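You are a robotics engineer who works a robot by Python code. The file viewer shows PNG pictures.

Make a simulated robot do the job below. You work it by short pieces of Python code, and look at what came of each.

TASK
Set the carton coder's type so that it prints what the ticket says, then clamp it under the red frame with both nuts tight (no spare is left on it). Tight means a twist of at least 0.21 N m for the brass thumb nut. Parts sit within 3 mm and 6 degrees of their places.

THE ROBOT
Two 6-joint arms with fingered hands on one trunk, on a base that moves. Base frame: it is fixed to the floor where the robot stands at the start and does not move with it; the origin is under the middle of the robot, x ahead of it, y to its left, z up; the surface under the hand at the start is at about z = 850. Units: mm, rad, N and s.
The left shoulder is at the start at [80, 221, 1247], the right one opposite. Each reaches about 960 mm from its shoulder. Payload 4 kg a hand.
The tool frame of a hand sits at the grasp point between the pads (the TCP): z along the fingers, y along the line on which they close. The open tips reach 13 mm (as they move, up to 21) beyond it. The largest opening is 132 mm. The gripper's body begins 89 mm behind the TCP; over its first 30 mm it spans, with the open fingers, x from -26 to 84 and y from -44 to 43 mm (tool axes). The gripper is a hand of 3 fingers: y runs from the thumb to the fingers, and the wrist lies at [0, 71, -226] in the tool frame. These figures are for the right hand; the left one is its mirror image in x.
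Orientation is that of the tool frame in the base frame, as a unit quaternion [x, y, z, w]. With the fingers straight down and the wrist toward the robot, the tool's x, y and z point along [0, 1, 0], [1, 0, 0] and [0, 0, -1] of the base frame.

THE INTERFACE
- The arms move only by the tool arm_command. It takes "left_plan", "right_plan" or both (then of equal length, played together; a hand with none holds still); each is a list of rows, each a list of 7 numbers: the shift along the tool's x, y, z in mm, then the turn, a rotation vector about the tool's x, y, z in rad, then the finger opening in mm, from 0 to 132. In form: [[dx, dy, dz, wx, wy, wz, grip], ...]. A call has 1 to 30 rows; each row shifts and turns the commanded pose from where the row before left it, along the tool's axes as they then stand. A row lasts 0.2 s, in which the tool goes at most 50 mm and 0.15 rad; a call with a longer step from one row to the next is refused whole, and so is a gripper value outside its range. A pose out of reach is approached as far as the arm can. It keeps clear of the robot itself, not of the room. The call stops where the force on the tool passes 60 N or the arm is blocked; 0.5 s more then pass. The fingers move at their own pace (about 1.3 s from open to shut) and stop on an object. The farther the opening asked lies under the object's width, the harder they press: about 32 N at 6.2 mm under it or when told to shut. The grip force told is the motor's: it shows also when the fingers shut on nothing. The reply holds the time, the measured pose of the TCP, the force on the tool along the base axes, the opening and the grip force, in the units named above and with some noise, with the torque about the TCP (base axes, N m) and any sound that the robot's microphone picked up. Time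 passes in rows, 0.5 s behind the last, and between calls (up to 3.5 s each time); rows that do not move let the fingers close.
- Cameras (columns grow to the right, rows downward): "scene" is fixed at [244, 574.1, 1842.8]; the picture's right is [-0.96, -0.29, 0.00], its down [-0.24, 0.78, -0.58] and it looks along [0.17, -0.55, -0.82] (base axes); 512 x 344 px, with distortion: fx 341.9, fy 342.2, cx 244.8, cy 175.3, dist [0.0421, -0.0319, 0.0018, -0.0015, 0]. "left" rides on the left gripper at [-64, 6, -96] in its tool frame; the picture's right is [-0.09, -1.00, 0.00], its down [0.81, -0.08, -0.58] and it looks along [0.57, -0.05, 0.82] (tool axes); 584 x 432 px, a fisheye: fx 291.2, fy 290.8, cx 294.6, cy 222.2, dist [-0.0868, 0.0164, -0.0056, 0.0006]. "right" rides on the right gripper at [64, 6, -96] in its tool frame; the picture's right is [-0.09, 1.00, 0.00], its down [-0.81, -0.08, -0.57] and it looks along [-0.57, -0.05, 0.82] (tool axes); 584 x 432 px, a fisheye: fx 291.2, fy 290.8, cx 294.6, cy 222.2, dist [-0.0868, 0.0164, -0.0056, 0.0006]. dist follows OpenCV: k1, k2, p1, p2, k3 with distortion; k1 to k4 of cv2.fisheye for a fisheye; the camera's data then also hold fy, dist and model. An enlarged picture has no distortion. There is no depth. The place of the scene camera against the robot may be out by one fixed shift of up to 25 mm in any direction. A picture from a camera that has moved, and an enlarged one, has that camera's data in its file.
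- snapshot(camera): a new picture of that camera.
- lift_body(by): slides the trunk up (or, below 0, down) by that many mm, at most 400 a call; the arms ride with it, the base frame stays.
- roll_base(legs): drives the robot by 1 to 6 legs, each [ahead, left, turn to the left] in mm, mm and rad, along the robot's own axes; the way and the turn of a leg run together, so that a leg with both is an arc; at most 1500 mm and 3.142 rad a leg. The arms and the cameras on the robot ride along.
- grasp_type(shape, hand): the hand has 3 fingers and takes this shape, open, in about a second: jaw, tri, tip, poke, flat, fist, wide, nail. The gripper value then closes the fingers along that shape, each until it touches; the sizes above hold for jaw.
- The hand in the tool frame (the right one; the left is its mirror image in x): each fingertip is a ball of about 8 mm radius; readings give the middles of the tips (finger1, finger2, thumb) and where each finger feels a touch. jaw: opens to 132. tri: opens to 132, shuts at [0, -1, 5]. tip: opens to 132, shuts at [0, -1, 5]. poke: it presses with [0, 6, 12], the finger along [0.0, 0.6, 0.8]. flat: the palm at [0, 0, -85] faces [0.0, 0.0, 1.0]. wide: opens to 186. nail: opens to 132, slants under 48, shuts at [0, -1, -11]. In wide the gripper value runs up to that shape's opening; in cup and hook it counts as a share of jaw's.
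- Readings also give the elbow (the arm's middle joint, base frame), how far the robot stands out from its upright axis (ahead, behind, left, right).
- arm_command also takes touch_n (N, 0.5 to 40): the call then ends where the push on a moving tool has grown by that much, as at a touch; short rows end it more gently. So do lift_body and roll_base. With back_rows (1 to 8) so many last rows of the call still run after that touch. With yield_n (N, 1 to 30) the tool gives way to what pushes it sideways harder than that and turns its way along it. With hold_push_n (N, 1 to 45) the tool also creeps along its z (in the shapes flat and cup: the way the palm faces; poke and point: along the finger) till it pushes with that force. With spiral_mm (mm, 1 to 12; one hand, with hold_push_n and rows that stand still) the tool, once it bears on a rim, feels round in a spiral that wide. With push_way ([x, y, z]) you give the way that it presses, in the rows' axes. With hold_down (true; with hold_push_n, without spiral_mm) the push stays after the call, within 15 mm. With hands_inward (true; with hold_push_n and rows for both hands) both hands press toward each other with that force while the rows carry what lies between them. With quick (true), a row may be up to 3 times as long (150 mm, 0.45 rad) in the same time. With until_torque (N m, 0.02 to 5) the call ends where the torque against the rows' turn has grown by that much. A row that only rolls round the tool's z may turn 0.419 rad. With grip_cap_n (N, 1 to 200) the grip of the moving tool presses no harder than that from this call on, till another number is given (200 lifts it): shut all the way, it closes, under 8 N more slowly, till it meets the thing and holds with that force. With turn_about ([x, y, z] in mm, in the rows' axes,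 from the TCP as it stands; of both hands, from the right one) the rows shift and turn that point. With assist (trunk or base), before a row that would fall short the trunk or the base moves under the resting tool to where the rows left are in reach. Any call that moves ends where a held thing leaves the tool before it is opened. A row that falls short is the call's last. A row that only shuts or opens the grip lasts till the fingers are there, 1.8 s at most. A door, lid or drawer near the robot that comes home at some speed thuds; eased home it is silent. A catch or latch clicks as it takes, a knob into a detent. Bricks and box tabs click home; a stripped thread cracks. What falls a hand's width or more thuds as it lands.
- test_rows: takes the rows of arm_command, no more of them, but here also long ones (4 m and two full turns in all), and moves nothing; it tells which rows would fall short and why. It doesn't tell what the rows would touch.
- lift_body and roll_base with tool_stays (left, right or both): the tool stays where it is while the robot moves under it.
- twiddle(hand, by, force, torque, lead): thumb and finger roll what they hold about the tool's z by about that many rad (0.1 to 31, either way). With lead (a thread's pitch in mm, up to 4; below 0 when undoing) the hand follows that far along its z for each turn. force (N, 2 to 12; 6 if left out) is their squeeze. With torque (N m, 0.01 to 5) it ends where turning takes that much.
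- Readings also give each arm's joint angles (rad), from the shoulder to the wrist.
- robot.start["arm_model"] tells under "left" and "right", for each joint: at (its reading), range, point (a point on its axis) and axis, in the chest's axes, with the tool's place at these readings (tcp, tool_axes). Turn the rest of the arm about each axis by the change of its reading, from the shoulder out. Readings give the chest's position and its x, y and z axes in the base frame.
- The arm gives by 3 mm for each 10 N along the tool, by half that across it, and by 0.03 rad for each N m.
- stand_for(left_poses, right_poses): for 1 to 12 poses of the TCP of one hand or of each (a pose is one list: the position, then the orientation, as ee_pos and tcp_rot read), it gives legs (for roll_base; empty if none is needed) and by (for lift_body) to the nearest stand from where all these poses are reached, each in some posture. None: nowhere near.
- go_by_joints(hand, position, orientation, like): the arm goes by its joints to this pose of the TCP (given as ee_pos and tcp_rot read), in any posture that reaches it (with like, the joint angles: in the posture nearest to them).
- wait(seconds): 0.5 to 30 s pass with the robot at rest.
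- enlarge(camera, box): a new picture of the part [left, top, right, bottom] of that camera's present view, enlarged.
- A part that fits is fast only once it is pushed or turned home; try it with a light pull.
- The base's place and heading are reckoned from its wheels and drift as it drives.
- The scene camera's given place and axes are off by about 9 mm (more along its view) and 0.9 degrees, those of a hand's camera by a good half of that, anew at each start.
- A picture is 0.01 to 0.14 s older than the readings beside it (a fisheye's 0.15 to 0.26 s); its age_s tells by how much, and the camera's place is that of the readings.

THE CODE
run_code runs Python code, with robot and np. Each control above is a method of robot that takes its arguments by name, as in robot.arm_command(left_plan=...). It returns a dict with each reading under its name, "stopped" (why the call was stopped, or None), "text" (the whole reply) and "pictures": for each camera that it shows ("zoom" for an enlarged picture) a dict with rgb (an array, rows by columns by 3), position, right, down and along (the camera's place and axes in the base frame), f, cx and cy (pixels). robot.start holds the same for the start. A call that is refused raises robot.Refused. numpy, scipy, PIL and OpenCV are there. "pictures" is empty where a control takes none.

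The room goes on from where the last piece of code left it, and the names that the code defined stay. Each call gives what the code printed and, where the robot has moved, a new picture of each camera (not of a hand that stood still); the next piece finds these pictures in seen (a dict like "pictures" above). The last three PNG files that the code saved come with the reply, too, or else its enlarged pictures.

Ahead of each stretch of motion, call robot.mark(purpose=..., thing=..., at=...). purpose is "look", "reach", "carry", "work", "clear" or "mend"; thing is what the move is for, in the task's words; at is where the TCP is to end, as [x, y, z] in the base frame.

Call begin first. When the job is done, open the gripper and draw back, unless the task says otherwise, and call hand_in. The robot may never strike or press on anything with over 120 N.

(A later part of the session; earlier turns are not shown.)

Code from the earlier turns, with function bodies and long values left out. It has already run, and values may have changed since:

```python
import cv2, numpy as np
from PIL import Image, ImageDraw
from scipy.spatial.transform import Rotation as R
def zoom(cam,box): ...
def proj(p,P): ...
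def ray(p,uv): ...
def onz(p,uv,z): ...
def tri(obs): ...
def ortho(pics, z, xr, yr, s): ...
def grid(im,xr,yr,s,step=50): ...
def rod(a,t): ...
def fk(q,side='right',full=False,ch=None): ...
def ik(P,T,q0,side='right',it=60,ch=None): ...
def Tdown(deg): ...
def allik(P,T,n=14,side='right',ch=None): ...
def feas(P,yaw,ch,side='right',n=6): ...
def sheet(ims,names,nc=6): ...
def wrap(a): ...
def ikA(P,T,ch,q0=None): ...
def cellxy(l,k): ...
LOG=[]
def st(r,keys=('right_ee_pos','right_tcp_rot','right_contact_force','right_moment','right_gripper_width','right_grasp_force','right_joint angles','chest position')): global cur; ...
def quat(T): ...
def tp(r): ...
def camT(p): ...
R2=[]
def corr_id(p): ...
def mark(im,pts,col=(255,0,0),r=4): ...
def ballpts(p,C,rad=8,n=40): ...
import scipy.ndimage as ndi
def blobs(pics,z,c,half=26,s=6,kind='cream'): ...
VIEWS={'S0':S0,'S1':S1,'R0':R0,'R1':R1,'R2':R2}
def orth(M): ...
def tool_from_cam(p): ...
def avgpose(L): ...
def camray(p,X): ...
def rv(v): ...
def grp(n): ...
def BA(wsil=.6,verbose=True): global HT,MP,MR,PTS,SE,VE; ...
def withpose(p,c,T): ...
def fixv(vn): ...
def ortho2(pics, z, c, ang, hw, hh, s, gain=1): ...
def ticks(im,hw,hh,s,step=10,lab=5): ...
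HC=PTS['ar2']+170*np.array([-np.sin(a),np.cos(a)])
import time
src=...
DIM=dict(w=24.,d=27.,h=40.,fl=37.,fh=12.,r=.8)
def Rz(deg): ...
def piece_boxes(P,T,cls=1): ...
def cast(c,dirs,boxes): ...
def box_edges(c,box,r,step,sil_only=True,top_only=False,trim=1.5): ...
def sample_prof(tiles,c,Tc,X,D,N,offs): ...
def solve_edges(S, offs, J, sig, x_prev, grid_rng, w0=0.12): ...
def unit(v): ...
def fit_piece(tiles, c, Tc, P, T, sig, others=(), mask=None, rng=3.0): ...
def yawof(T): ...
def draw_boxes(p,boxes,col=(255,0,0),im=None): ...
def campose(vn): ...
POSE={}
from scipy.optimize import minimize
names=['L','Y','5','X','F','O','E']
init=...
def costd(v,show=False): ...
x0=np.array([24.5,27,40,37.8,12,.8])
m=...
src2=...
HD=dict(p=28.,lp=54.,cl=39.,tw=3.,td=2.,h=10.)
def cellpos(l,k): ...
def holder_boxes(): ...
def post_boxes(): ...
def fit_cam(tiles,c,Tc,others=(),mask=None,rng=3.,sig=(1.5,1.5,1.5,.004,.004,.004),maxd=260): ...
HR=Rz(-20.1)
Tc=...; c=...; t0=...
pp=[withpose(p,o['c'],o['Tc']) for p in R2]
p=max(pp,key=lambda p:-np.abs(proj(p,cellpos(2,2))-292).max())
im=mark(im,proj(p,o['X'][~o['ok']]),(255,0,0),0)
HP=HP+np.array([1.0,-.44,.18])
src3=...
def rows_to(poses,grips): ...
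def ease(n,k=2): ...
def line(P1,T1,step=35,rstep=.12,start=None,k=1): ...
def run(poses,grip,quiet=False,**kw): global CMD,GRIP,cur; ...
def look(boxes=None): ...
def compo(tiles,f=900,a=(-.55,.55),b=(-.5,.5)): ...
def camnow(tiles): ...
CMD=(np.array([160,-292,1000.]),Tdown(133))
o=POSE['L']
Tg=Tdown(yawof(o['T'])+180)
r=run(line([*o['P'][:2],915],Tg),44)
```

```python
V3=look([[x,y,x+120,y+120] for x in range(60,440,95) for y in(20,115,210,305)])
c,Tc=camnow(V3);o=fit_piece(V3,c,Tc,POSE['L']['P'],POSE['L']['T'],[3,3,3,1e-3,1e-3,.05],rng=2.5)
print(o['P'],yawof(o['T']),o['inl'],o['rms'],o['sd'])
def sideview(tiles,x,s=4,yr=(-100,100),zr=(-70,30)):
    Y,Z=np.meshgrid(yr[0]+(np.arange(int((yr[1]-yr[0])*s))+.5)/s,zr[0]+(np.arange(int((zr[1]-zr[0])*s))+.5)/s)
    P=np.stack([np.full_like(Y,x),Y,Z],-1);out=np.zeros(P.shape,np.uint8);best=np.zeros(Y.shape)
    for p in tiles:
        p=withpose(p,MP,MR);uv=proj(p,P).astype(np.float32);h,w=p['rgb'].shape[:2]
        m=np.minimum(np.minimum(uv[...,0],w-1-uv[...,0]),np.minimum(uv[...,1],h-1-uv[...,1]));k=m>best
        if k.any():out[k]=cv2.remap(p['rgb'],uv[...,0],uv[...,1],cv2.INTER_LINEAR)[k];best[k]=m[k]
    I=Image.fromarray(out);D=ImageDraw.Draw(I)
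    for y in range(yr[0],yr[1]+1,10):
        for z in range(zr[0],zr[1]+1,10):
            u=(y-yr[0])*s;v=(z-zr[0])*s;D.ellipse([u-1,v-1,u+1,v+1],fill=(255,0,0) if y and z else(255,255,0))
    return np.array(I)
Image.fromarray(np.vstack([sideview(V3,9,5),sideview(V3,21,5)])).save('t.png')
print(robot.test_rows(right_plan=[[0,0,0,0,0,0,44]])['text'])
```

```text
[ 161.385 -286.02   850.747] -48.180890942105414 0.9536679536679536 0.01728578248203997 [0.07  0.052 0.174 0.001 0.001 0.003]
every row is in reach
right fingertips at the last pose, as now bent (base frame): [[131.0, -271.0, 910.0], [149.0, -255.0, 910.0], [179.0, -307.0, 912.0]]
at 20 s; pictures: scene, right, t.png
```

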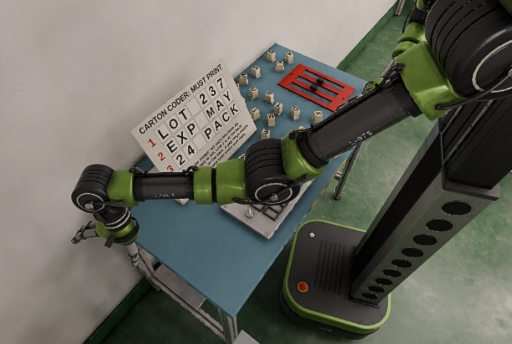

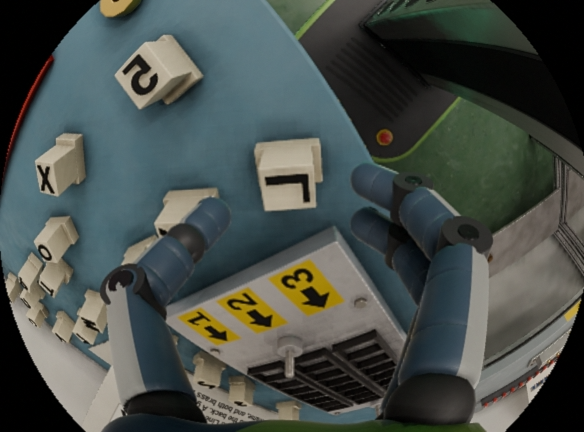

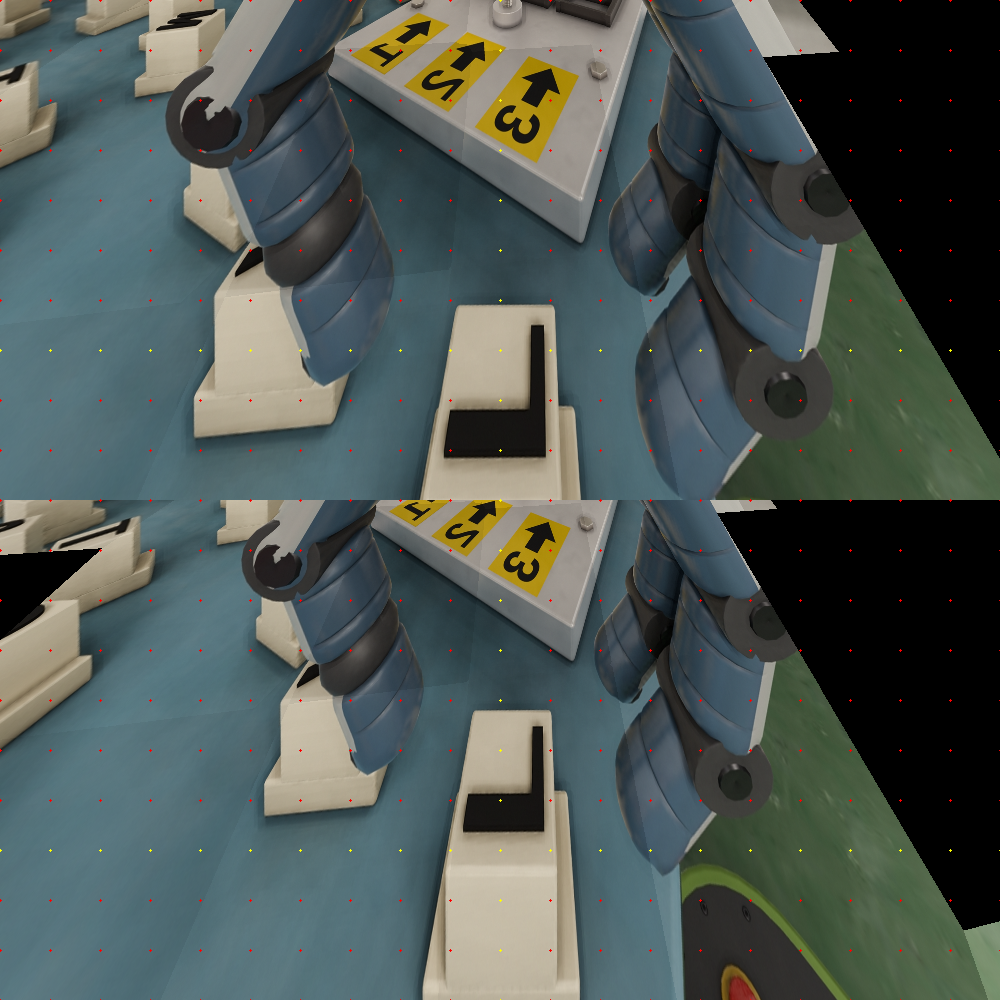

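```python
V3=look();c,Tc=camnow(V3);o=fit_piece(V3,c,Tc,POSE['L']['P'],POSE['L']['T'],[3,3,3,1e-3,1e-3,.05],rng=2.5)
Tt=Tc@MR.T;Pt=c-Tt@MP;print(Pt,o['P'],yawof(o['T']),o['inl'])
tgt=CMD[0]+(o['P']+[0,0,38]-Pt);print(tgt)
r=run(line(tgt,Tdown(yawof(o['T'])+180),step=14),40)
r=run([CMD],0,grip_cap_n=15);print(r['right_fingertips']);print(r['text'])
```

```text
[ 160.257 -285.326  915.603] [ 161.381 -285.997  850.781] -48.208068321314734 0.9536679536679536
[ 161.228 -286.083  888.178]
t 20.6 stop: None pos [ 159.8 -286.2  888.3] off [-1.428 -0.117  0.122] rot [-0.713  1.869  0.776] F [0.0, -0.1, 0.2] w 41.2 g 0.0 q [-1.18, -0.67, 0.0, 1.902, -0.62, -1.578, -1.018]
t 22.1 stop: None pos [ 159.7 -286.3  888.1] off [-1.528 -0.217 -0.078] rot [-0.713  1.869  0.776] F [0.2, -0.2, -0.2] w 24.9 g 14.7 q [-1.18, -0.67, 0.0, 1.901, -0.618, -1.578, -1.018]
[[12.7, 18.2, 4.7], [-12.2, 18.0, 4.9], [0.0, -20.1, 3.1]]
time_s: 22.1
left_ee_pos: [680.7, 331.2, 1037.0]
left_tcp_rot: [0.686, 0.684, 0.224, 0.105]
left_contact_force: [-0.3, -0.6, 0.3]
left_mean force: [0.08, -0.04, -0.15]
left_moment: [0.01, -0.02, -0.03]
left_gripper_width: 131.8
left_grasp_force: 0.2
left_shape: jaw
left_fingertips: [[-12.8, 74.2, 5.1], [11.7, 74.1, 4.7], [-0.1, -75.2, 3.7]]
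left_joint angles: [0.309, 0.642, 0.0, 0.934, -0.22, -1.749, -0.272]
left_elbow: [315.0, 189.2, 1304.6]
right_ee_pos: [159.7, -286.3, 888.1]
right_tcp_rot: [-0.357, 0.934, 0.0, -0.001]
right_contact_force: [0.2, -0.2, -0.2]
right_mean force: [0.07, -0.17, 0.15]
right_moment: [0.02, -0.02, 0.01]
right_gripper_width: 24.9
right_grasp_force: 14.7
right_shape: tri
right_fingertips: [[12.7, 18.2, 4.7], [-12.2, 18.0, 4.9], [0.0, -20.1, 3.1]]
right_touch: [[12.4, 12.2, 4.4], [-12.1, 13.1, 5.4], [0.0, -14.3, 3.3]]
right_joint angles: [-1.18, -0.67, 0.0, 1.901, -0.618, -1.578, -1.018]
right_elbow: [-6.3, -519.6, 1262.4]
right joints allow a turn about the tool's z of: [3.665, -1.047]
trunk travel left (down, up): [-834.0, 6.0]
robot x, y, heading: [-9.7, -114.4, -0.004]
stands out: [770.0, 290.0, 465.0, 487.0]
chest position: [-6.1, -110.7, 1581.1]
chest axes: [[1.0, -0.001, -0.0018], [0.001, 1.0, -0.0001], [0.0018, 0.0001, 1.0]]
at 22 s; pictures: scene, right, 154_zoom.png, 155_zoom.png, 156_zoom.png
```

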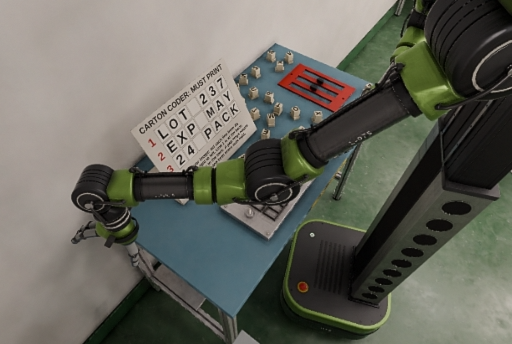

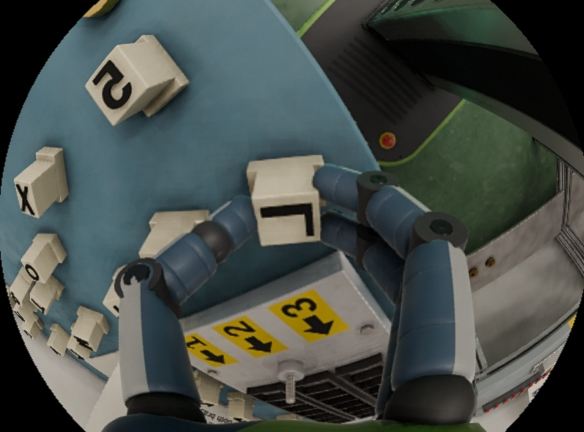

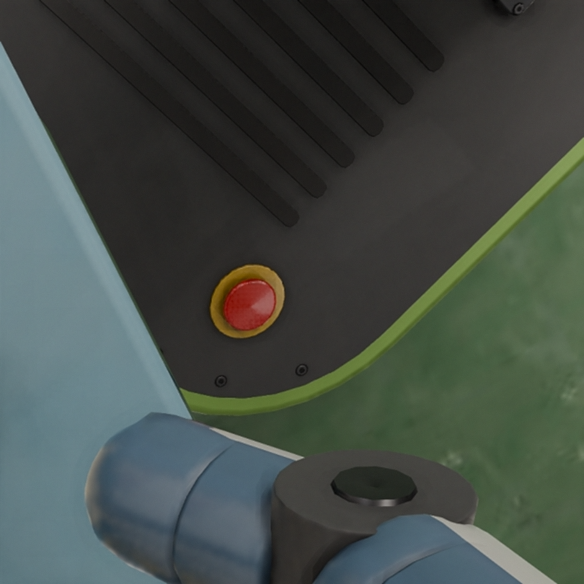

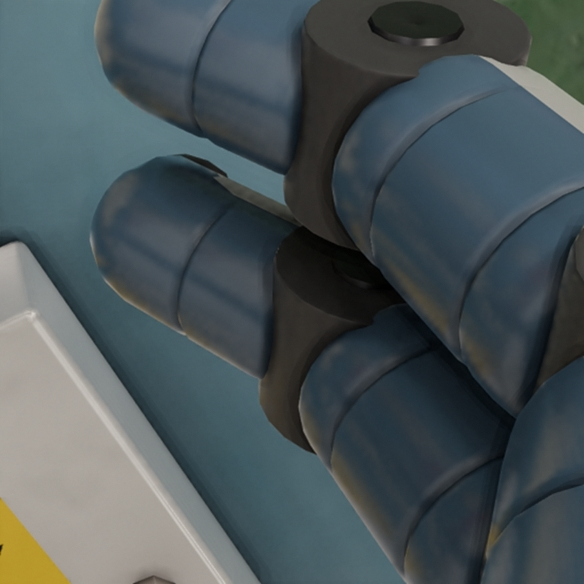

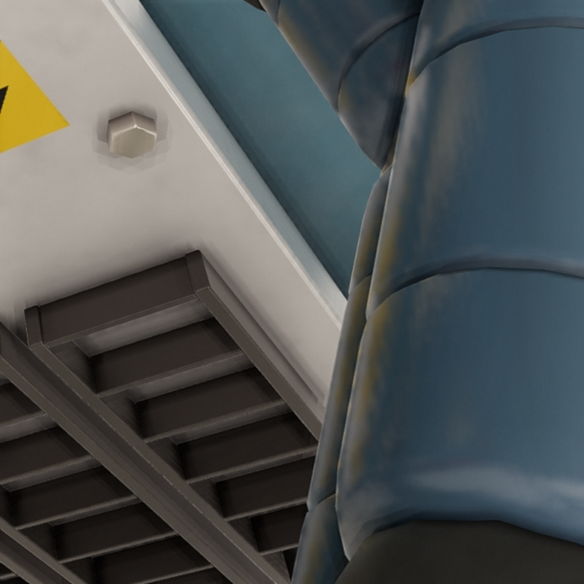

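```python
V4=look([[x,y,x+110,y+110] for x in range(140,400,90) for y in(60,150,240)])
def inhand(tiles,P0=None,T0=None,others=(),rng=2.5,sig=(3,3,3,.06,.06,.06)):
    return fit_piece(tiles,MP,MR,P0,T0,sig,others=others,rng=rng,mask=fmask)
def fmask(q):
    # rays that pass the near finger or the thumb (tool frame capsules)
    d=unit(q@MR.T);ft=np.array(cur['right_fingertips']);m=np.zeros(len(q),bool);L=np.linalg.norm(q,axis=1)
    for i,t in enumerate(ft):
        s=1 if i<2 else -1
        ch=[t,t+[0,s*(18 if i<2 else 12),-19],np.array([t[0],s*54,-46]),np.array([t[0],s*30,-100])]
        for a,b in zip(ch[:-1],ch[1:]):
            for u in np.linspace(0,1,8):
                w=a+(b-a)*u-MP;al=d@w;m|=(np.linalg.norm(w)**2-al**2<(9.5 if a is t else 13)**2)&(al<L+6)
    return m
def Tpiece(opt):return np.array([[0,-1,0],[-1,0,0],[0,0,-1.]]) if opt else np.array([[0,1,0],[1,0,0],[0,0,-1.]])
h=inhand(V4,[0,-.8,38],Tpiece(1));print(h['P'],R.from_matrix(h['T']@Tpiece(1).T).as_rotvec(degrees=True),h['n'],h['inl'],h['rms'],h['sd'])
cp=withpose(compo(V4,f=1200,a=(-.45,.45),b=(-.35,.25)),MP,MR)
im=mark(cp['rgb'],proj(cp,h['X'][h['ok']]),(0,255,0),0);im=mark(im,proj(cp,h['X'][~h['ok']]),(255,0,0),1);Image.fromarray(im).save('t.png')
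Image.fromarray(np.vstack([sideview(V4,0,7,(-70,70),(-40,20)),sideview(V4,12.5,7,(-70,70),(-40,20))])).save('t2.png')
```

```text
[-0.839 -1.859 37.288] [ 1.419 -0.289 -0.323] 189 0.9894179894179894 0.00975915061758143 [0.24  0.052 0.291 0.003 0.005 0.004]
at 22 s; pictures: t.png, t2.png
```

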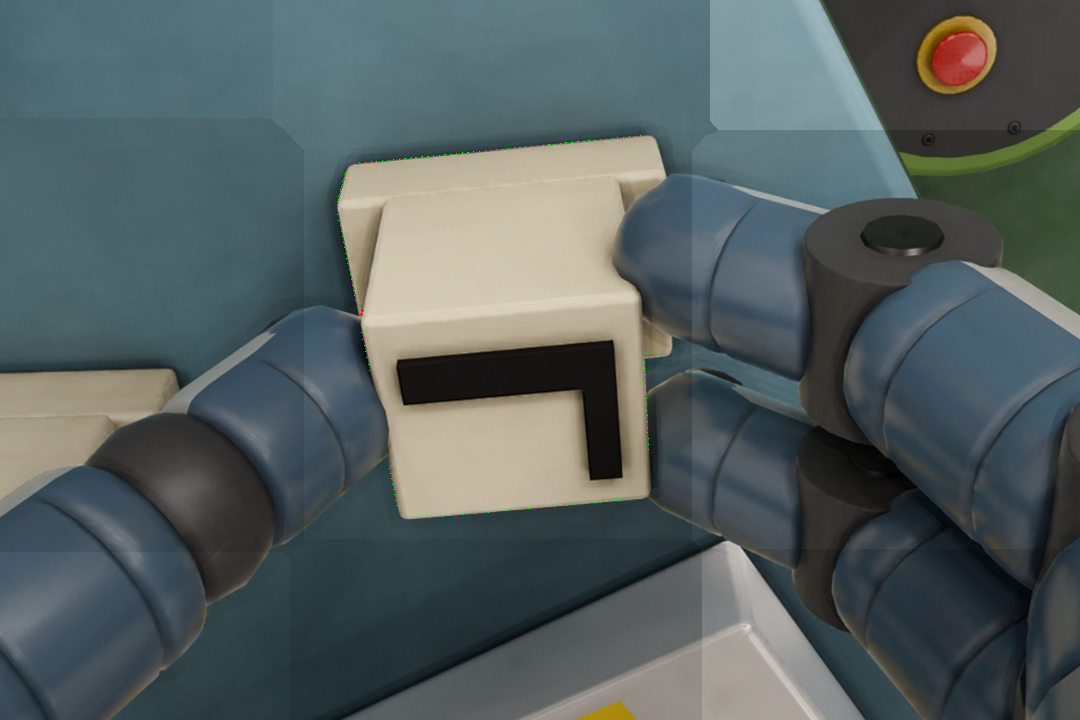

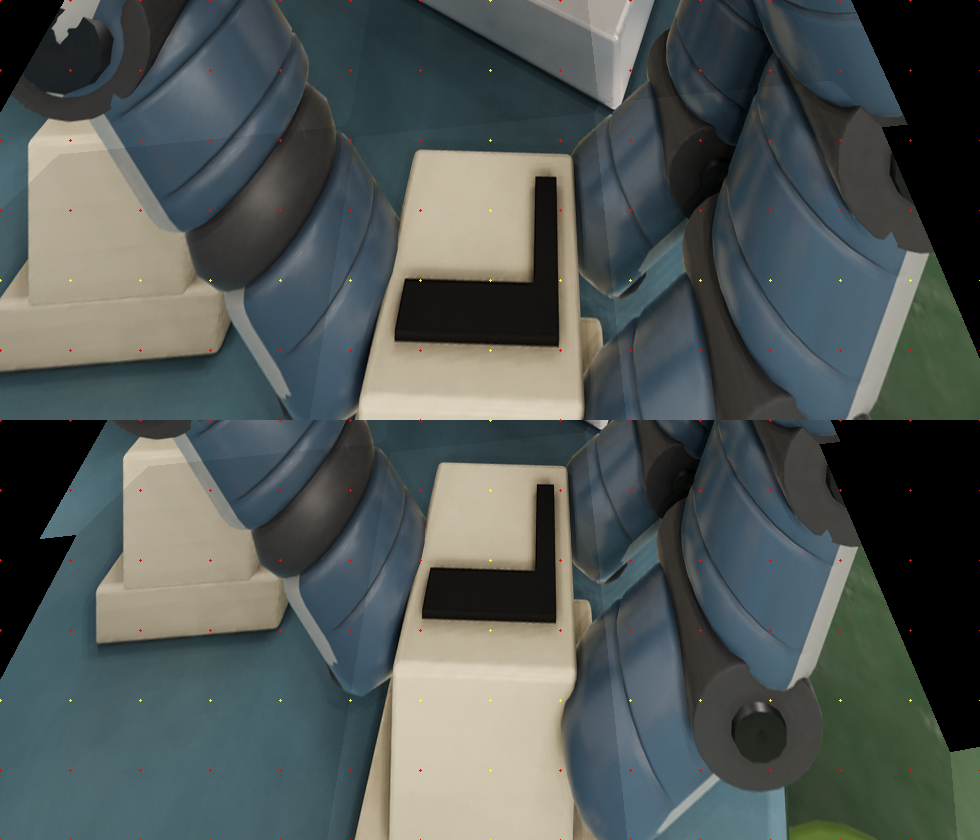

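```python
src4='''
def tyaw(T):return float(np.degrees(np.arctan2(T[1,1],T[0,1])))
def shoulder():return np.array(cur['chest position'])+[76,-221,0]
def relyaw(P,T):
    d=P-shoulder();return wrap(tyaw(T)-np.degrees(np.arctan2(d[1],d[0])))
def sm(x):x=np.clip(x,0,1);return x*x*(3-2*x)
def ikpath(poses,q=None):
    q=np.array(cur['right_joint angles']) if q is None else q;Q=[];ch=np.array(cur['chest position'])
    for p,t in poses:
        q,mg=ikA(p,t,ch,q);Q.append(np.r_[q,mg])
    return np.array(Q)
def arc(P1,T1,z0,z1,ztop,dyaw=None,tilt=0,via=None,step=42,rstep=.135,start=None,rot=(0,1)):
    P0,T0=CMD if start is None else start;P1=np.array(P1,float)
    A=np.r_[P0[:2],max(z0,P0[2])];B=np.r_[P1[:2],max(z1,P1[2])]
    y0,y1=tyaw(T0),tyaw(T1)
    if dyaw is None:dyaw=wrap(y1-y0)
    E0=R.from_matrix(Tdown(y0).T@T0).as_rotvec();E1=R.from_matrix(Tdown(y1).T@T1).as_rotvec()
    D=[(P0+(A-P0)*u,T0) for u in np.linspace(0,1,20)[:-1]]
    C1=np.r_[A[:2],ztop];C2=np.r_[B[:2],ztop];sh=shoulder()
    for u in np.linspace(0,1,160):
        p=(1-u)**3*A+3*u*(1-u)**2*C1+3*u*u*(1-u)*C2+u**3*B;w=sm((u-rot[0])/(rot[1]-rot[0]));b=np.sin(np.pi*w)**2
        if via is not None:p=p+np.r_[via,0]*np.sin(np.pi*sm(u))**2
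        d=unit((p-sh)[:2]);ax=np.array([d[1],-d[0],0])
        D.append((p,rv(ax*np.radians(tilt)*np.sin(np.pi*w))@Tdown(y0+dyaw*w)@rv(E0+(E1-E0)*w)))
    D+=[(B+(P1-B)*u,T1) for u in np.linspace(0,1,20)[1:]]
    Ps=np.array([p for p,_ in D]);Rs=R.from_matrix(np.array([t for _,t in D]))
    dp=np.linalg.norm(np.diff(Ps,axis=0),axis=1);dr=(Rs[1:]*Rs[:-1].inv()).magnitude()
    vert=np.abs(np.diff(Ps[:,2]))
    m=np.r_[0,np.cumsum(np.maximum(np.hypot(dp/step,vert/30),dr/rstep)+1e-9)]
    n=2
    while np.diff(np.r_[0,ease(n,1)]).max()*m[-1]>1:n+=1
    from scipy.spatial.transform import Slerp
    s=np.minimum(ease(n,1)*m[-1],m[-1]);Rm=Slerp(m,Rs)(s).as_matrix();out=[(np.array([np.interp(a,m,Ps[:,i]) for i in range(3)]),t) for a,t in zip(s,Rm)]
    out[-1]=(P1,T1);return out
def plan(P1,T1,z0,z1,ztop,verbose=True,**kw):
    P0,T0=CMD;d0=P0-shoulder();d1=np.array(P1)-shoulder()
    dy=relyaw(np.array(P1),T1)-relyaw(P0,T0)+wrap(np.degrees(np.arctan2(d1[1],d1[0])-np.arctan2(d0[1],d0[0])))
    best=None
    for tilt in(0,6,12,18,25):
        ps=arc(P1,T1,z0,z1,ztop,dyaw=dy,tilt=tilt,**kw);Q=ikpath(ps);mg=Q[:,7].min()
        if best is None or mg>best[0]+.01:best=(mg,tilt,ps,Q)
        if mg>=min(.1,Q[-1,7]-.01,Q[0,7]-.01) and mg>0:break
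    mg,tilt,ps,Q=best
    if verbose:print('rows',len(ps),'dyaw',round(dy),'tilt',tilt,'margin',round(mg,2),'at',int(Q[:,7].argmin()),'max dq',np.abs(np.diff(Q[:,:7],axis=0)).max(0),'end',Q[-1,:7])
    return ps,mg
def go(ps,grip,**kw):
    g=[grip]*len(ps) if np.isscalar(grip) else list(grip)
    if len(ps)>30:
        k=len(ps)//2;r=run(ps[:k],g[:k],quiet=True,**kw)
        if r['stopped']:return r
        return run(ps[k:],g[k:],**kw)
    return run(ps,g,**kw)
def tool_for(h,P,T):
    Tt=T@h['T'].T;return P-Tt@h['P'],Tt
'''
exec(src4)
H=h;PLACED={}
Pp,Tp=tool_for(H,cellpos(1,1)+[0,0,HD['h']+5],HR)
ps,mg=plan(Pp,Tp,925,950,985)
print(np.array([p for p,_ in ps]));print(robot.test_rows(right_plan=rows_to(ps,[0]*len(ps)))['text'])
robot.mark(purpose='carry',thing='type L',at=(Pp-[0,0,14.5]).tolist())
r=go(ps,0)
```

```text
rows 11 dyaw 28 tilt 0 margin 0.36 at 2 max dq [0.11  0.094 0.    0.103 0.031 0.071 0.184] end [-0.7   -0.193  0.     1.709 -0.618 -1.218 -1.957]
[[ 161.228 -286.083  900.005]
 [ 161.228 -286.083  923.66 ]
 [ 171.107 -279.913  945.867]
 [ 197.405 -263.488  960.881]
 [ 229.591 -243.386  969.269]
 [ 263.595 -222.148  973.175]
 [ 298.076 -200.612  973.391]
 [ 332.031 -179.405  969.405]
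 [ 360.968 -161.331  957.333]
 [ 364.281 -159.262  934.134]
 [ 364.281 -159.262  922.307]]
every row is in reach
right fingertips at the last pose, as now bent (base frame): [[343.0, -164.0, 918.0], [351.0, -142.0, 918.0], [383.0, -166.0, 919.0]]
t 24.9 stop: None pos [ 363.4 -158.7  922. ] off [-0.881  0.562 -0.307] rot [-3.806 -0.561 -3.342] F [0.5, -0.7, -0.8] w 24.9 g 15.3 q [-0.71, -0.195, 0.0, 1.714, -0.627, -1.227, -1.944]
at 25 s; pictures: scene, right
```

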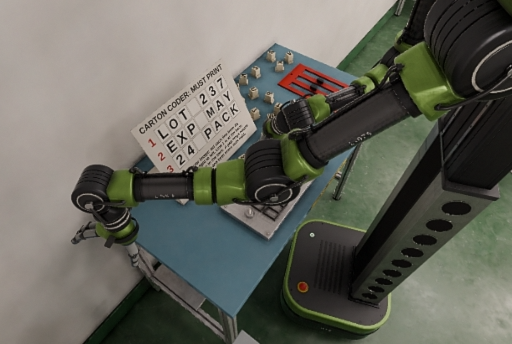

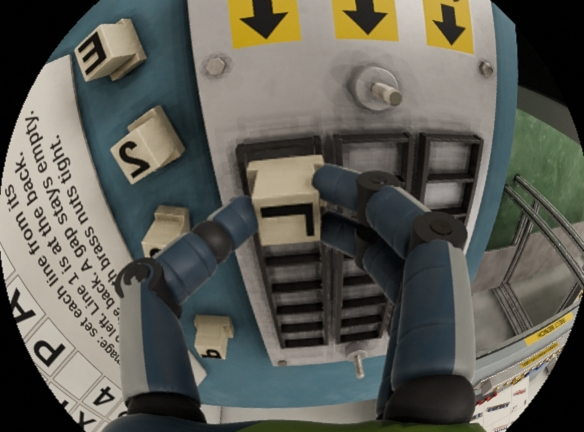

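```python
src2b=src2.replace("box_edges(c,b,.0,2.,sil_only=False,trim=2.)","box_edges(c,b,HD['r'],1.2,sil_only=True,trim=2.)").replace("np.where(k==3,160,np.where(ax==2,95,65))","np.where(k==3,160,80)").replace("HD=dict(p=28.,lp=54.,cl=39.,tw=3.,td=2.,h=10.)","")
exec(src2b);HD.update(r=.4,h=9.5)
V5=look([[x,y,x+110,y+110] for x in range(195,440,92) for y in range(0,300,92)])
def held_boxes(c,Tc,h):
    Tt=Tc@MR.T;Pt=c-Tt@MP;return piece_boxes(Pt+Tt@h['P'],Tt@h['T'])
def placed_boxes():return [b for P,T in PLACED.values() for b in piece_boxes(P,T)]
H2=inhand(V5,H['P'],H['T'],rng=1.5);print(H2['P'],R.from_matrix(H2['T']@Tpiece(1).T).as_rotvec(degrees=True),H2['n'],H2['inl'],H2['rms'],H2['sd'])
c,Tc=camnow(V5);o=fit_cam(V5,c,Tc,held_boxes(c,Tc,H2),fmask,rng=2.5);print(o['tot'],o['n'],o['inl'],o['rms'],o['sd'])
for rep in range(2):
  for key,vals in dict(h=[8.5,9,9.5,10],cl=[38.8,39,39.2,39.5],td=[1.6,1.8,2,2.2],tw=[2.8,3,3.2],r=[0,.3,.6],p=[27.95,28,28.05]).items():
    out=[]
    for v in vals:
        HD[key]=v;q=fit_cam(V5,o['c'],o['Tc'],held_boxes(o['c'],o['Tc'],H2),fmask,rng=.5);out.append((round(float(np.mean(np.minimum(q['e']**2,.09))),4),v))
    HD[key]=min(out)[1];print(key,out)
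o=fit_cam(V5,c,Tc,held_boxes(c,Tc,H2),fmask,rng=2.5);print(o['tot'],o['n'],o['inl'],o['rms'],o['sd'])
cp=withpose(compo(V5,f=1100,a=(-.33,.8),b=(-.55,.55)),o['c'],o['Tc'])
im=mark(cp['rgb'],proj(cp,o['X'][o['ok']]),(0,255,0),0);im=mark(im,proj(cp,o['X'][~o['ok']]),(255,0,0),0);Image.fromarray(im).save('t.png')
```

```text
[-0.977 -1.789 37.478] [ 1.482 -0.453 -0.286] 189 0.9947089947089947 0.01762295997088045 [0.241 0.052 0.293 0.003 0.005 0.004]
[ 0.888  1.165  0.158  0.003 -0.001 -0.   ] 860 0.7488372093023256 0.1442193373134061 [0.231 0.132 0.168 0.001 0.001 0.001]
h [(0.0375, 8.5), (0.0528, 9), (0.0318, 9.5), (0.0252, 10)]
cl [(0.028, 38.8), (0.0252, 39), (0.032, 39.2), (0.031, 39.5)]
td [(0.0419, 1.6), (0.0378, 1.8), (0.0252, 2), (0.0317, 2.2)]
tw [(0.0319, 2.8), (0.0252, 3), (0.0261, 3.2)]
r [(0.0377, 0), (0.0268, 0.3), (0.0363, 0.6)]
p [(0.0261, 27.95), (0.0268, 28), (0.0312, 28.05)]
h [(0.0481, 8.5), (0.0435, 9), (0.0277, 9.5), (0.0261, 10)]
cl [(0.0275, 38.8), (0.0261, 39), (0.0289, 39.2), (0.0299, 39.5)]
td [(0.0393, 1.6), (0.0279, 1.8), (0.0261, 2), (0.0327, 2.2)]
tw [(0.0323, 2.8), (0.0261, 3), (0.0254, 3.2)]
r [(0.0349, 0), (0.0254, 0.3), (0.0263, 0.6)]
p [(0.0254, 27.95), (0.0265, 28), (0.0269, 28.05)]
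[ 3.461  1.714  3.511 -0.009  0.007  0.001] 859 0.6565774155995343 0.13400333712990148 [0.243 0.133 0.161 0.001 0.001 0.001]
at 25 s; pictures: t.png
```

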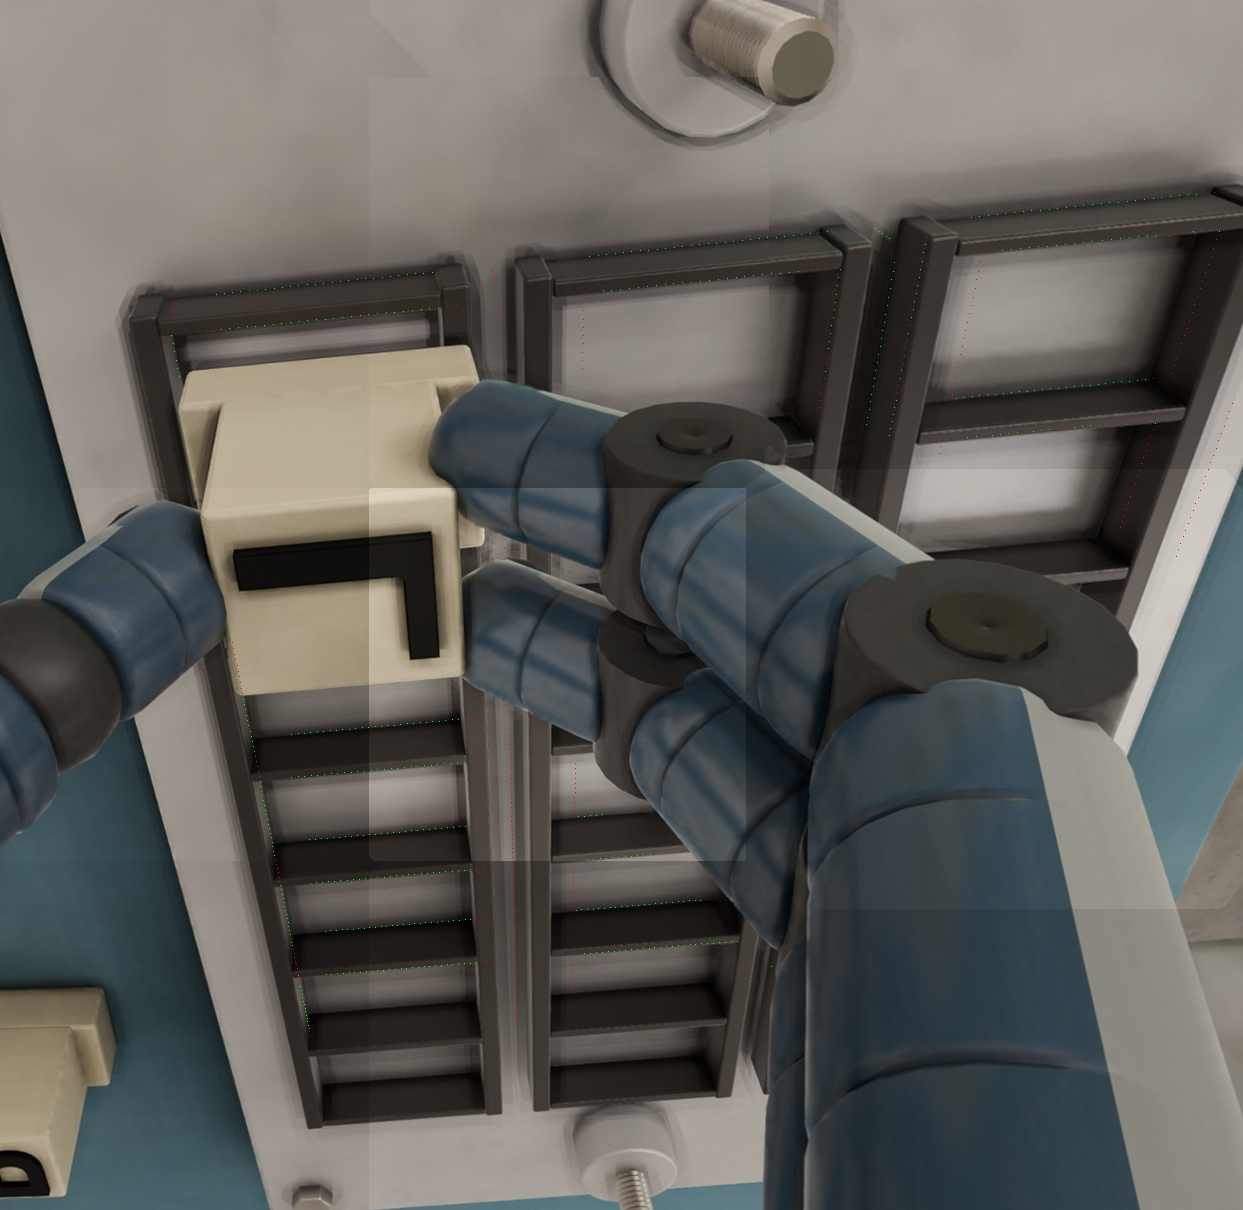

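```python
c,Tc=camnow(V5);pp=[withpose(p,c,Tc) for p in V5];HD.update(p=28,lp=54,cl=39,tw=3,td=2,h=10,r=.3)
ctr=HP+HR@np.array([0,-65,0])
im=ortho2(pp,880.3,ctr,-20.1,60,85,7.5,2.0);im=np.rot90(im).copy()
Image.fromarray(im).save('t.png')
```

```text
at 25 s; pictures: t.png
```

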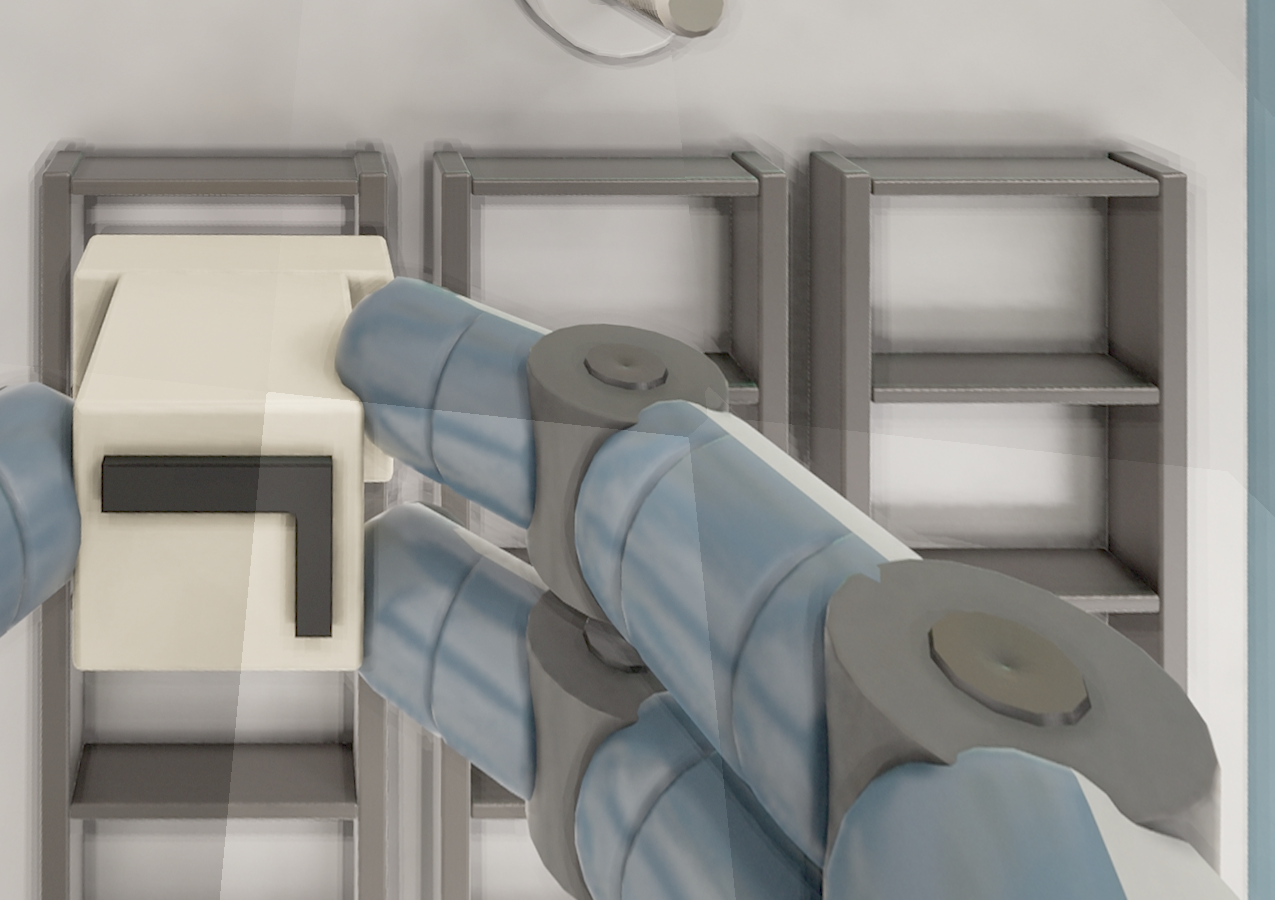

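```python
src2b=src2b.replace("7*H['p']+H['td']+1","7*H['p']+H['td']+2");exec(src2b)
HD.update(p=28,lp=54,cl=39,tw=4,td=2,h=9,r=.3)
c,Tc=camnow(V5);o=fit_cam(V5,c,Tc,held_boxes(c,Tc,H2),fmask,rng=2.5);print(o['tot'],o['n'],o['inl'],o['rms'],o['sd'])
for rep in range(2):
  for key,vals in dict(h=[8.5,8.75,9,9.25,9.5],cl=[38.8,39,39.2],td=[1.8,2,2.2],tw=[3.8,4,4.2],r=[0,.2,.4,.6]).items():
    out=[]
    for v in vals:
        HD[key]=v;q=fit_cam(V5,o['c'],o['Tc'],held_boxes(o['c'],o['Tc'],H2),fmask,rng=.5);out.append((round(float(np.mean(np.minimum(q['e']**2,.09))),4),v))
    HD[key]=min(out)[1];print(key,out)
o=fit_cam(V5,c,Tc,held_boxes(c,Tc,H2),fmask,rng=2.5);print(o['tot'],o['n'],o['inl'],o['rms'],o['sd'])
cp=withpose(compo(V5,f=1100,a=(-.33,.8),b=(-.45,.55)),o['c'],o['Tc']);cp['rgb']=(255*(cp['rgb']/255.)**.6).astype(np.uint8)
im=mark(cp['rgb'],proj(cp,o['X'][o['ok']]),(0,255,0),0);im=mark(im,proj(cp,o['X'][~o['ok']]),(255,0,0),1);Image.fromarray(im).save('t.png')
```

```text
[-2.655  2.358  1.163 -0.    -0.003 -0.   ] 875 0.7805714285714286 0.1745844106759569 [0.175 0.137 0.16  0.001 0.001 0.   ]
h [(0.0381, 8.5), (0.0419, 8.75), (0.0424, 9), (0.0337, 9.25), (0.0223, 9.5)]
cl [(0.0264, 38.8), (0.0223, 39), (0.0367, 39.2)]
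td [(0.033, 1.8), (0.0223, 2), (0.0164, 2.2)]
tw [(0.0148, 3.8), (0.0164, 4), (0.0317, 4.2)]
r [(0.0187, 0), (0.0143, 0.2), (0.0169, 0.4), (0.0255, 0.6)]
h [(0.0336, 8.5), (0.0298, 8.75), (0.026, 9), (0.0179, 9.25), (0.0143, 9.5)]
cl [(0.0119, 38.8), (0.0143, 39), (0.0215, 39.2)]
td [(0.0262, 1.8), (0.016, 2), (0.0119, 2.2)]
tw [(0.0119, 3.8), (0.0218, 4), (0.0145, 4.2)]
r [(0.0153, 0), (0.0119, 0.2), (0.0151, 0.4), (0.0249, 0.6)]
[-0.912  1.869  0.656 -0.    -0.005 -0.002] 866 0.6916859122401847 0.09871558221986534 [0.213 0.125 0.18  0.001 0.001 0.001]
at 25 s; pictures: t.png
```

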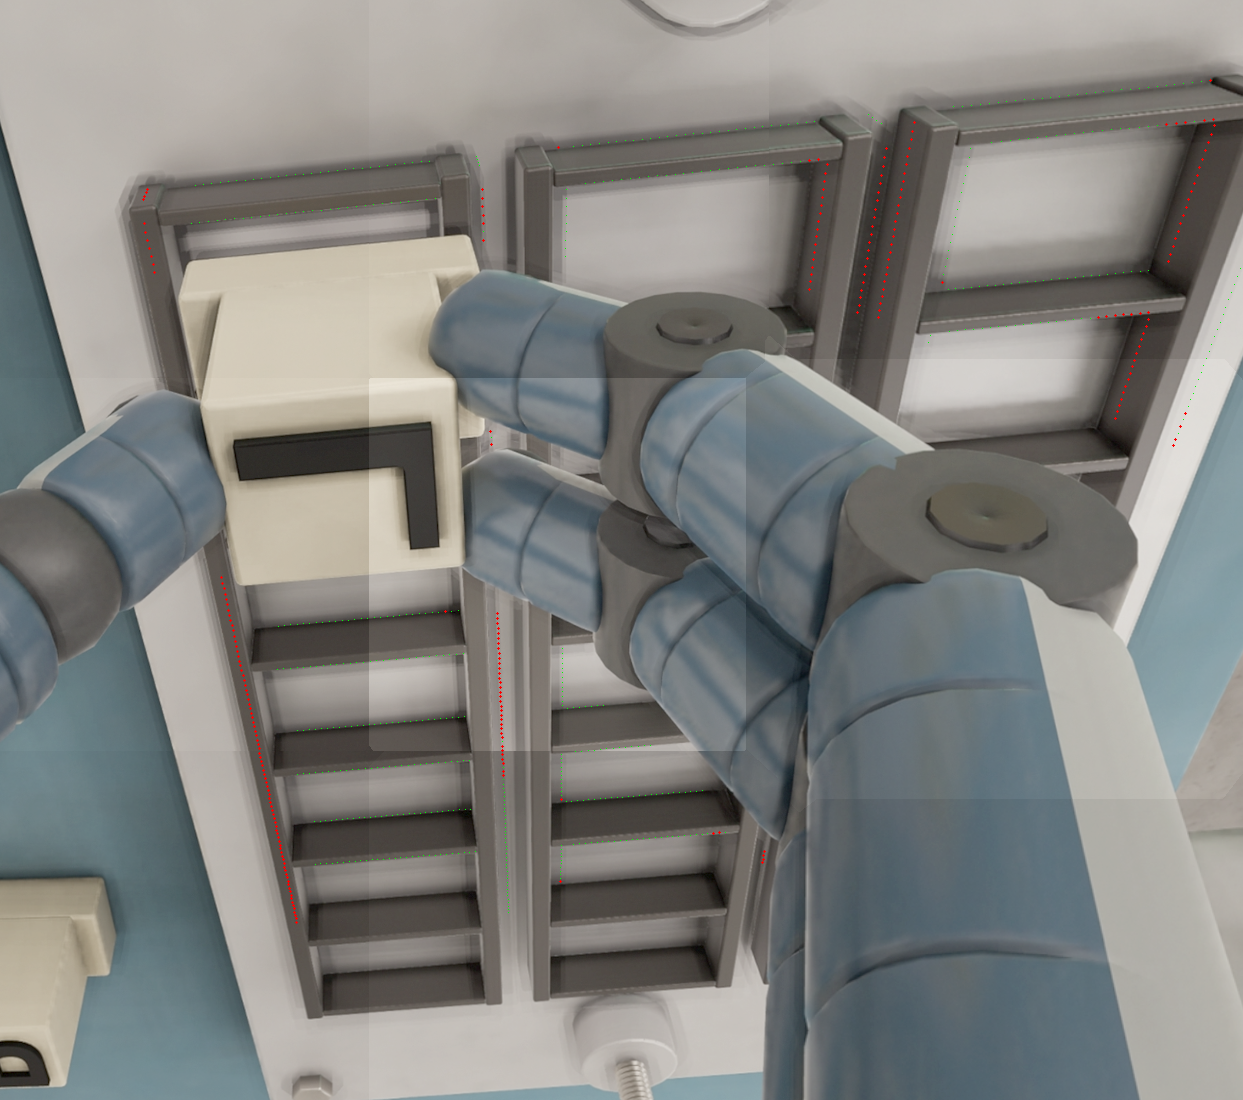

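```python
src=src.replace("""        for gx in g:
            dd=J[:,0,None]*gx+J[:,1,None]*g[None];k=np.clip(np.round((dd-offs[0])/ds).astype(int),0,len(offs)-1)
            sc=Sb[idx[:,None],k].sum(0)
            if sc.max()>bs:bs=sc.max();x[0]=gx;x[1]=g[sc.argmax()]""","""        zr=min(grid_rng,2*sig[2]);gzs=np.arange(-np.floor(zr/.5)*.5,zr+.01,.5)
        for gz in gzs:
          for gx in g:
            dd=J[:,0,None]*gx+J[:,1,None]*g[None]+J[:,2,None]*gz;k=np.clip(np.round((dd-offs[0])/ds).astype(int),0,len(offs)-1)
            sc=Sb[idx[:,None],k].sum(0)
            if sc.max()>bs:bs=sc.max();x[0]=gx;x[1]=g[sc.argmax()];x[2]=gz""").replace("DIM=dict(w=24.,d=27.,h=40.,fl=37.,fh=12.,r=.8)","")
exec(src)
HD.update(p=28,lp=54,cl=39,tw=4,td=2,h=9.5,r=.3)
c,Tc=camnow(V5);o=fit_cam(V5,c,Tc,held_boxes(c,Tc,H2),fmask,rng=4,sig=(3,3,3,.004,.004,.004));print(o['tot'],o['n'],o['inl'],o['rms'],o['sd'])
for rep in range(2):
  for key,vals in dict(h=[9,9.25,9.5,9.75,10],cl=[38.8,39,39.2],td=[1.8,2,2.2],tw=[3.6,3.8,4,4.2],r=[0,.2,.4,.6]).items():
    out=[]
    for v in vals:
        HD[key]=v;q=fit_cam(V5,o['c'],o['Tc'],held_boxes(o['c'],o['Tc'],H2),fmask,rng=.5);out.append((round(float(np.mean(np.minimum(q['e']**2,.09))),4),v))
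    HD[key]=min(out)[1];print(key,out)
o=fit_cam(V5,c,Tc,held_boxes(c,Tc,H2),fmask,rng=4,sig=(3,3,3,.004,.004,.004));print(o['tot'],o['n'],o['inl'],o['rms'],o['sd'])
cp=withpose(compo(V5,f=1100,a=(-.33,.8),b=(-.45,.55)),o['c'],o['Tc']);cp['rgb']=(255*(cp['rgb']/255.)**.6).astype(np.uint8)
im=mark(cp['rgb'],proj(cp,o['X'][o['ok']]),(0,255,0),0);im=mark(im,proj(cp,o['X'][~o['ok']]),(255,0,0),1);Image.fromarray(im).save('t.png')
```

```text
[-1.653  2.485  0.849  0.     0.002  0.002] 872 0.944954128440367 0.13216007917466835 [0.171 0.117 0.139 0.001 0.001 0.   ]
h [(0.0423, 9), (0.0331, 9.25), (0.0202, 9.5), (0.016, 9.75), (0.0136, 10)]
cl [(0.0183, 38.8), (0.0136, 39), (0.0177, 39.2)]
td [(0.017, 1.8), (0.0136, 2), (0.0167, 2.2)]
tw [(0.0096, 3.6), (0.0197, 3.8), (0.0136, 4), (0.0215, 4.2)]
r [(0.0187, 0), (0.0116, 0.2), (0.0092, 0.4), (0.0151, 0.6)]
h [(0.0429, 9), (0.0399, 9.25), (0.0264, 9.5), (0.0141, 9.75), (0.0092, 10)]
cl [(0.0139, 38.8), (0.0092, 39), (0.0121, 39.2)]
td [(0.0167, 1.8), (0.0092, 2), (0.0095, 2.2)]
tw [(0.0092, 3.6), (0.0177, 3.8), (0.0151, 4), (0.0209, 4.2)]
r [(0.0187, 0), (0.0116, 0.2), (0.0092, 0.4), (0.0151, 0.6)]
[-1.948  2.698  1.668 -0.002  0.     0.   ] 872 0.9678899082568807 0.08434494760665255 [0.16  0.113 0.134 0.001 0.001 0.   ]
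at 25 s; pictures: t.png
```

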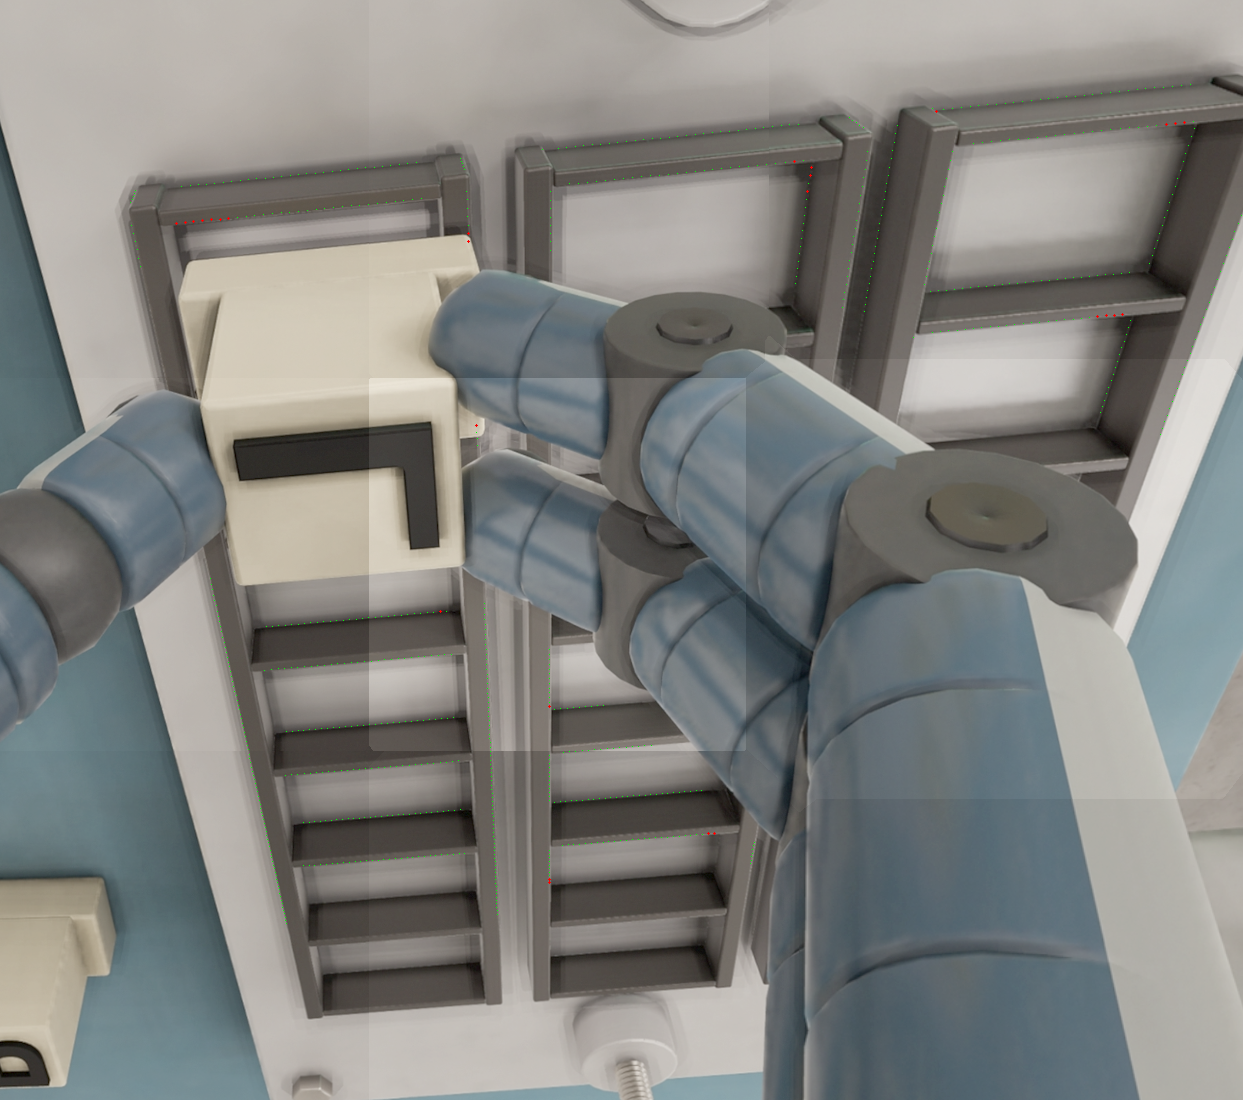

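```python
for rep in range(1):
  for key,vals in dict(tw=[3.2,3.35,3.5,3.65],h=[9.9,10,10.15,10.3],cl=[38.9,39,39.1],td=[1.9,2,2.1],r=[.3,.4,.5],lp=[53.9,54,54.1],p=[27.95,28,28.05]).items():
    out=[]
    for v in vals:
        HD[key]=v;q=fit_cam(V5,o['c'],o['Tc'],held_boxes(o['c'],o['Tc'],H2),fmask,rng=0);out.append((round(float(np.mean(np.minimum(q['e']**2,.09))),4),v))
    HD[key]=min(out)[1];print(key,out)
def relcell(o,h,lk):
    Tt=o['Tc']@MR.T;Pt=o['c']-Tt@MP;Pp=Pt+Tt@h['P'];Tp=Tt@h['T']
    return HR.T@(Pp-cellpos(*lk)),R.from_matrix(HR.T@Tp).as_rotvec(degrees=True),Pt,Tt
o=fit_cam(V5,o['c'],o['Tc'],held_boxes(o['c'],o['Tc'],H2),fmask,rng=1);print(o['tot'],o['n'],o['inl'],o['rms'],o['sd'])
print(relcell(o,H2,(1,1))[:3],relcell(o,H,(1,1))[:2],CMD[0])
```

```text
tw [(0.0222, 3.2), (0.0195, 3.35), (0.012, 3.5), (0.0111, 3.65)]
h [(0.0116, 9.9), (0.0111, 10), (0.0117, 10.15), (0.0139, 10.3)]
cl [(0.0098, 38.9), (0.0111, 39), (0.0126, 39.1)]
td [(0.013, 1.9), (0.0098, 2), (0.0094, 2.1)]
r [(0.0113, 0.3), (0.0094, 0.4), (0.0092, 0.5)]
lp [(0.008, 53.9), (0.0092, 54), (0.0113, 54.1)]
p [(0.0084, 27.95), (0.008, 28), (0.0087, 28.05)]
[-0.259 -0.033 -0.345  0.001 -0.001 -0.   ] 885 0.9570621468926553 0.07657347107030608 [0.161 0.112 0.13  0.001 0.001 0.   ]
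(array([-3.602,  2.258, 15.922]), array([-0.018, -0.256, -0.21 ]), array([ 361.524, -155.866,  923.916])) (array([-3.529,  2.121, 16.111]), array([-0.182, -0.193, -0.172])) [ 364.281 -159.262  922.307]
at 25 s; pictures: none, as the robot has not moved
```

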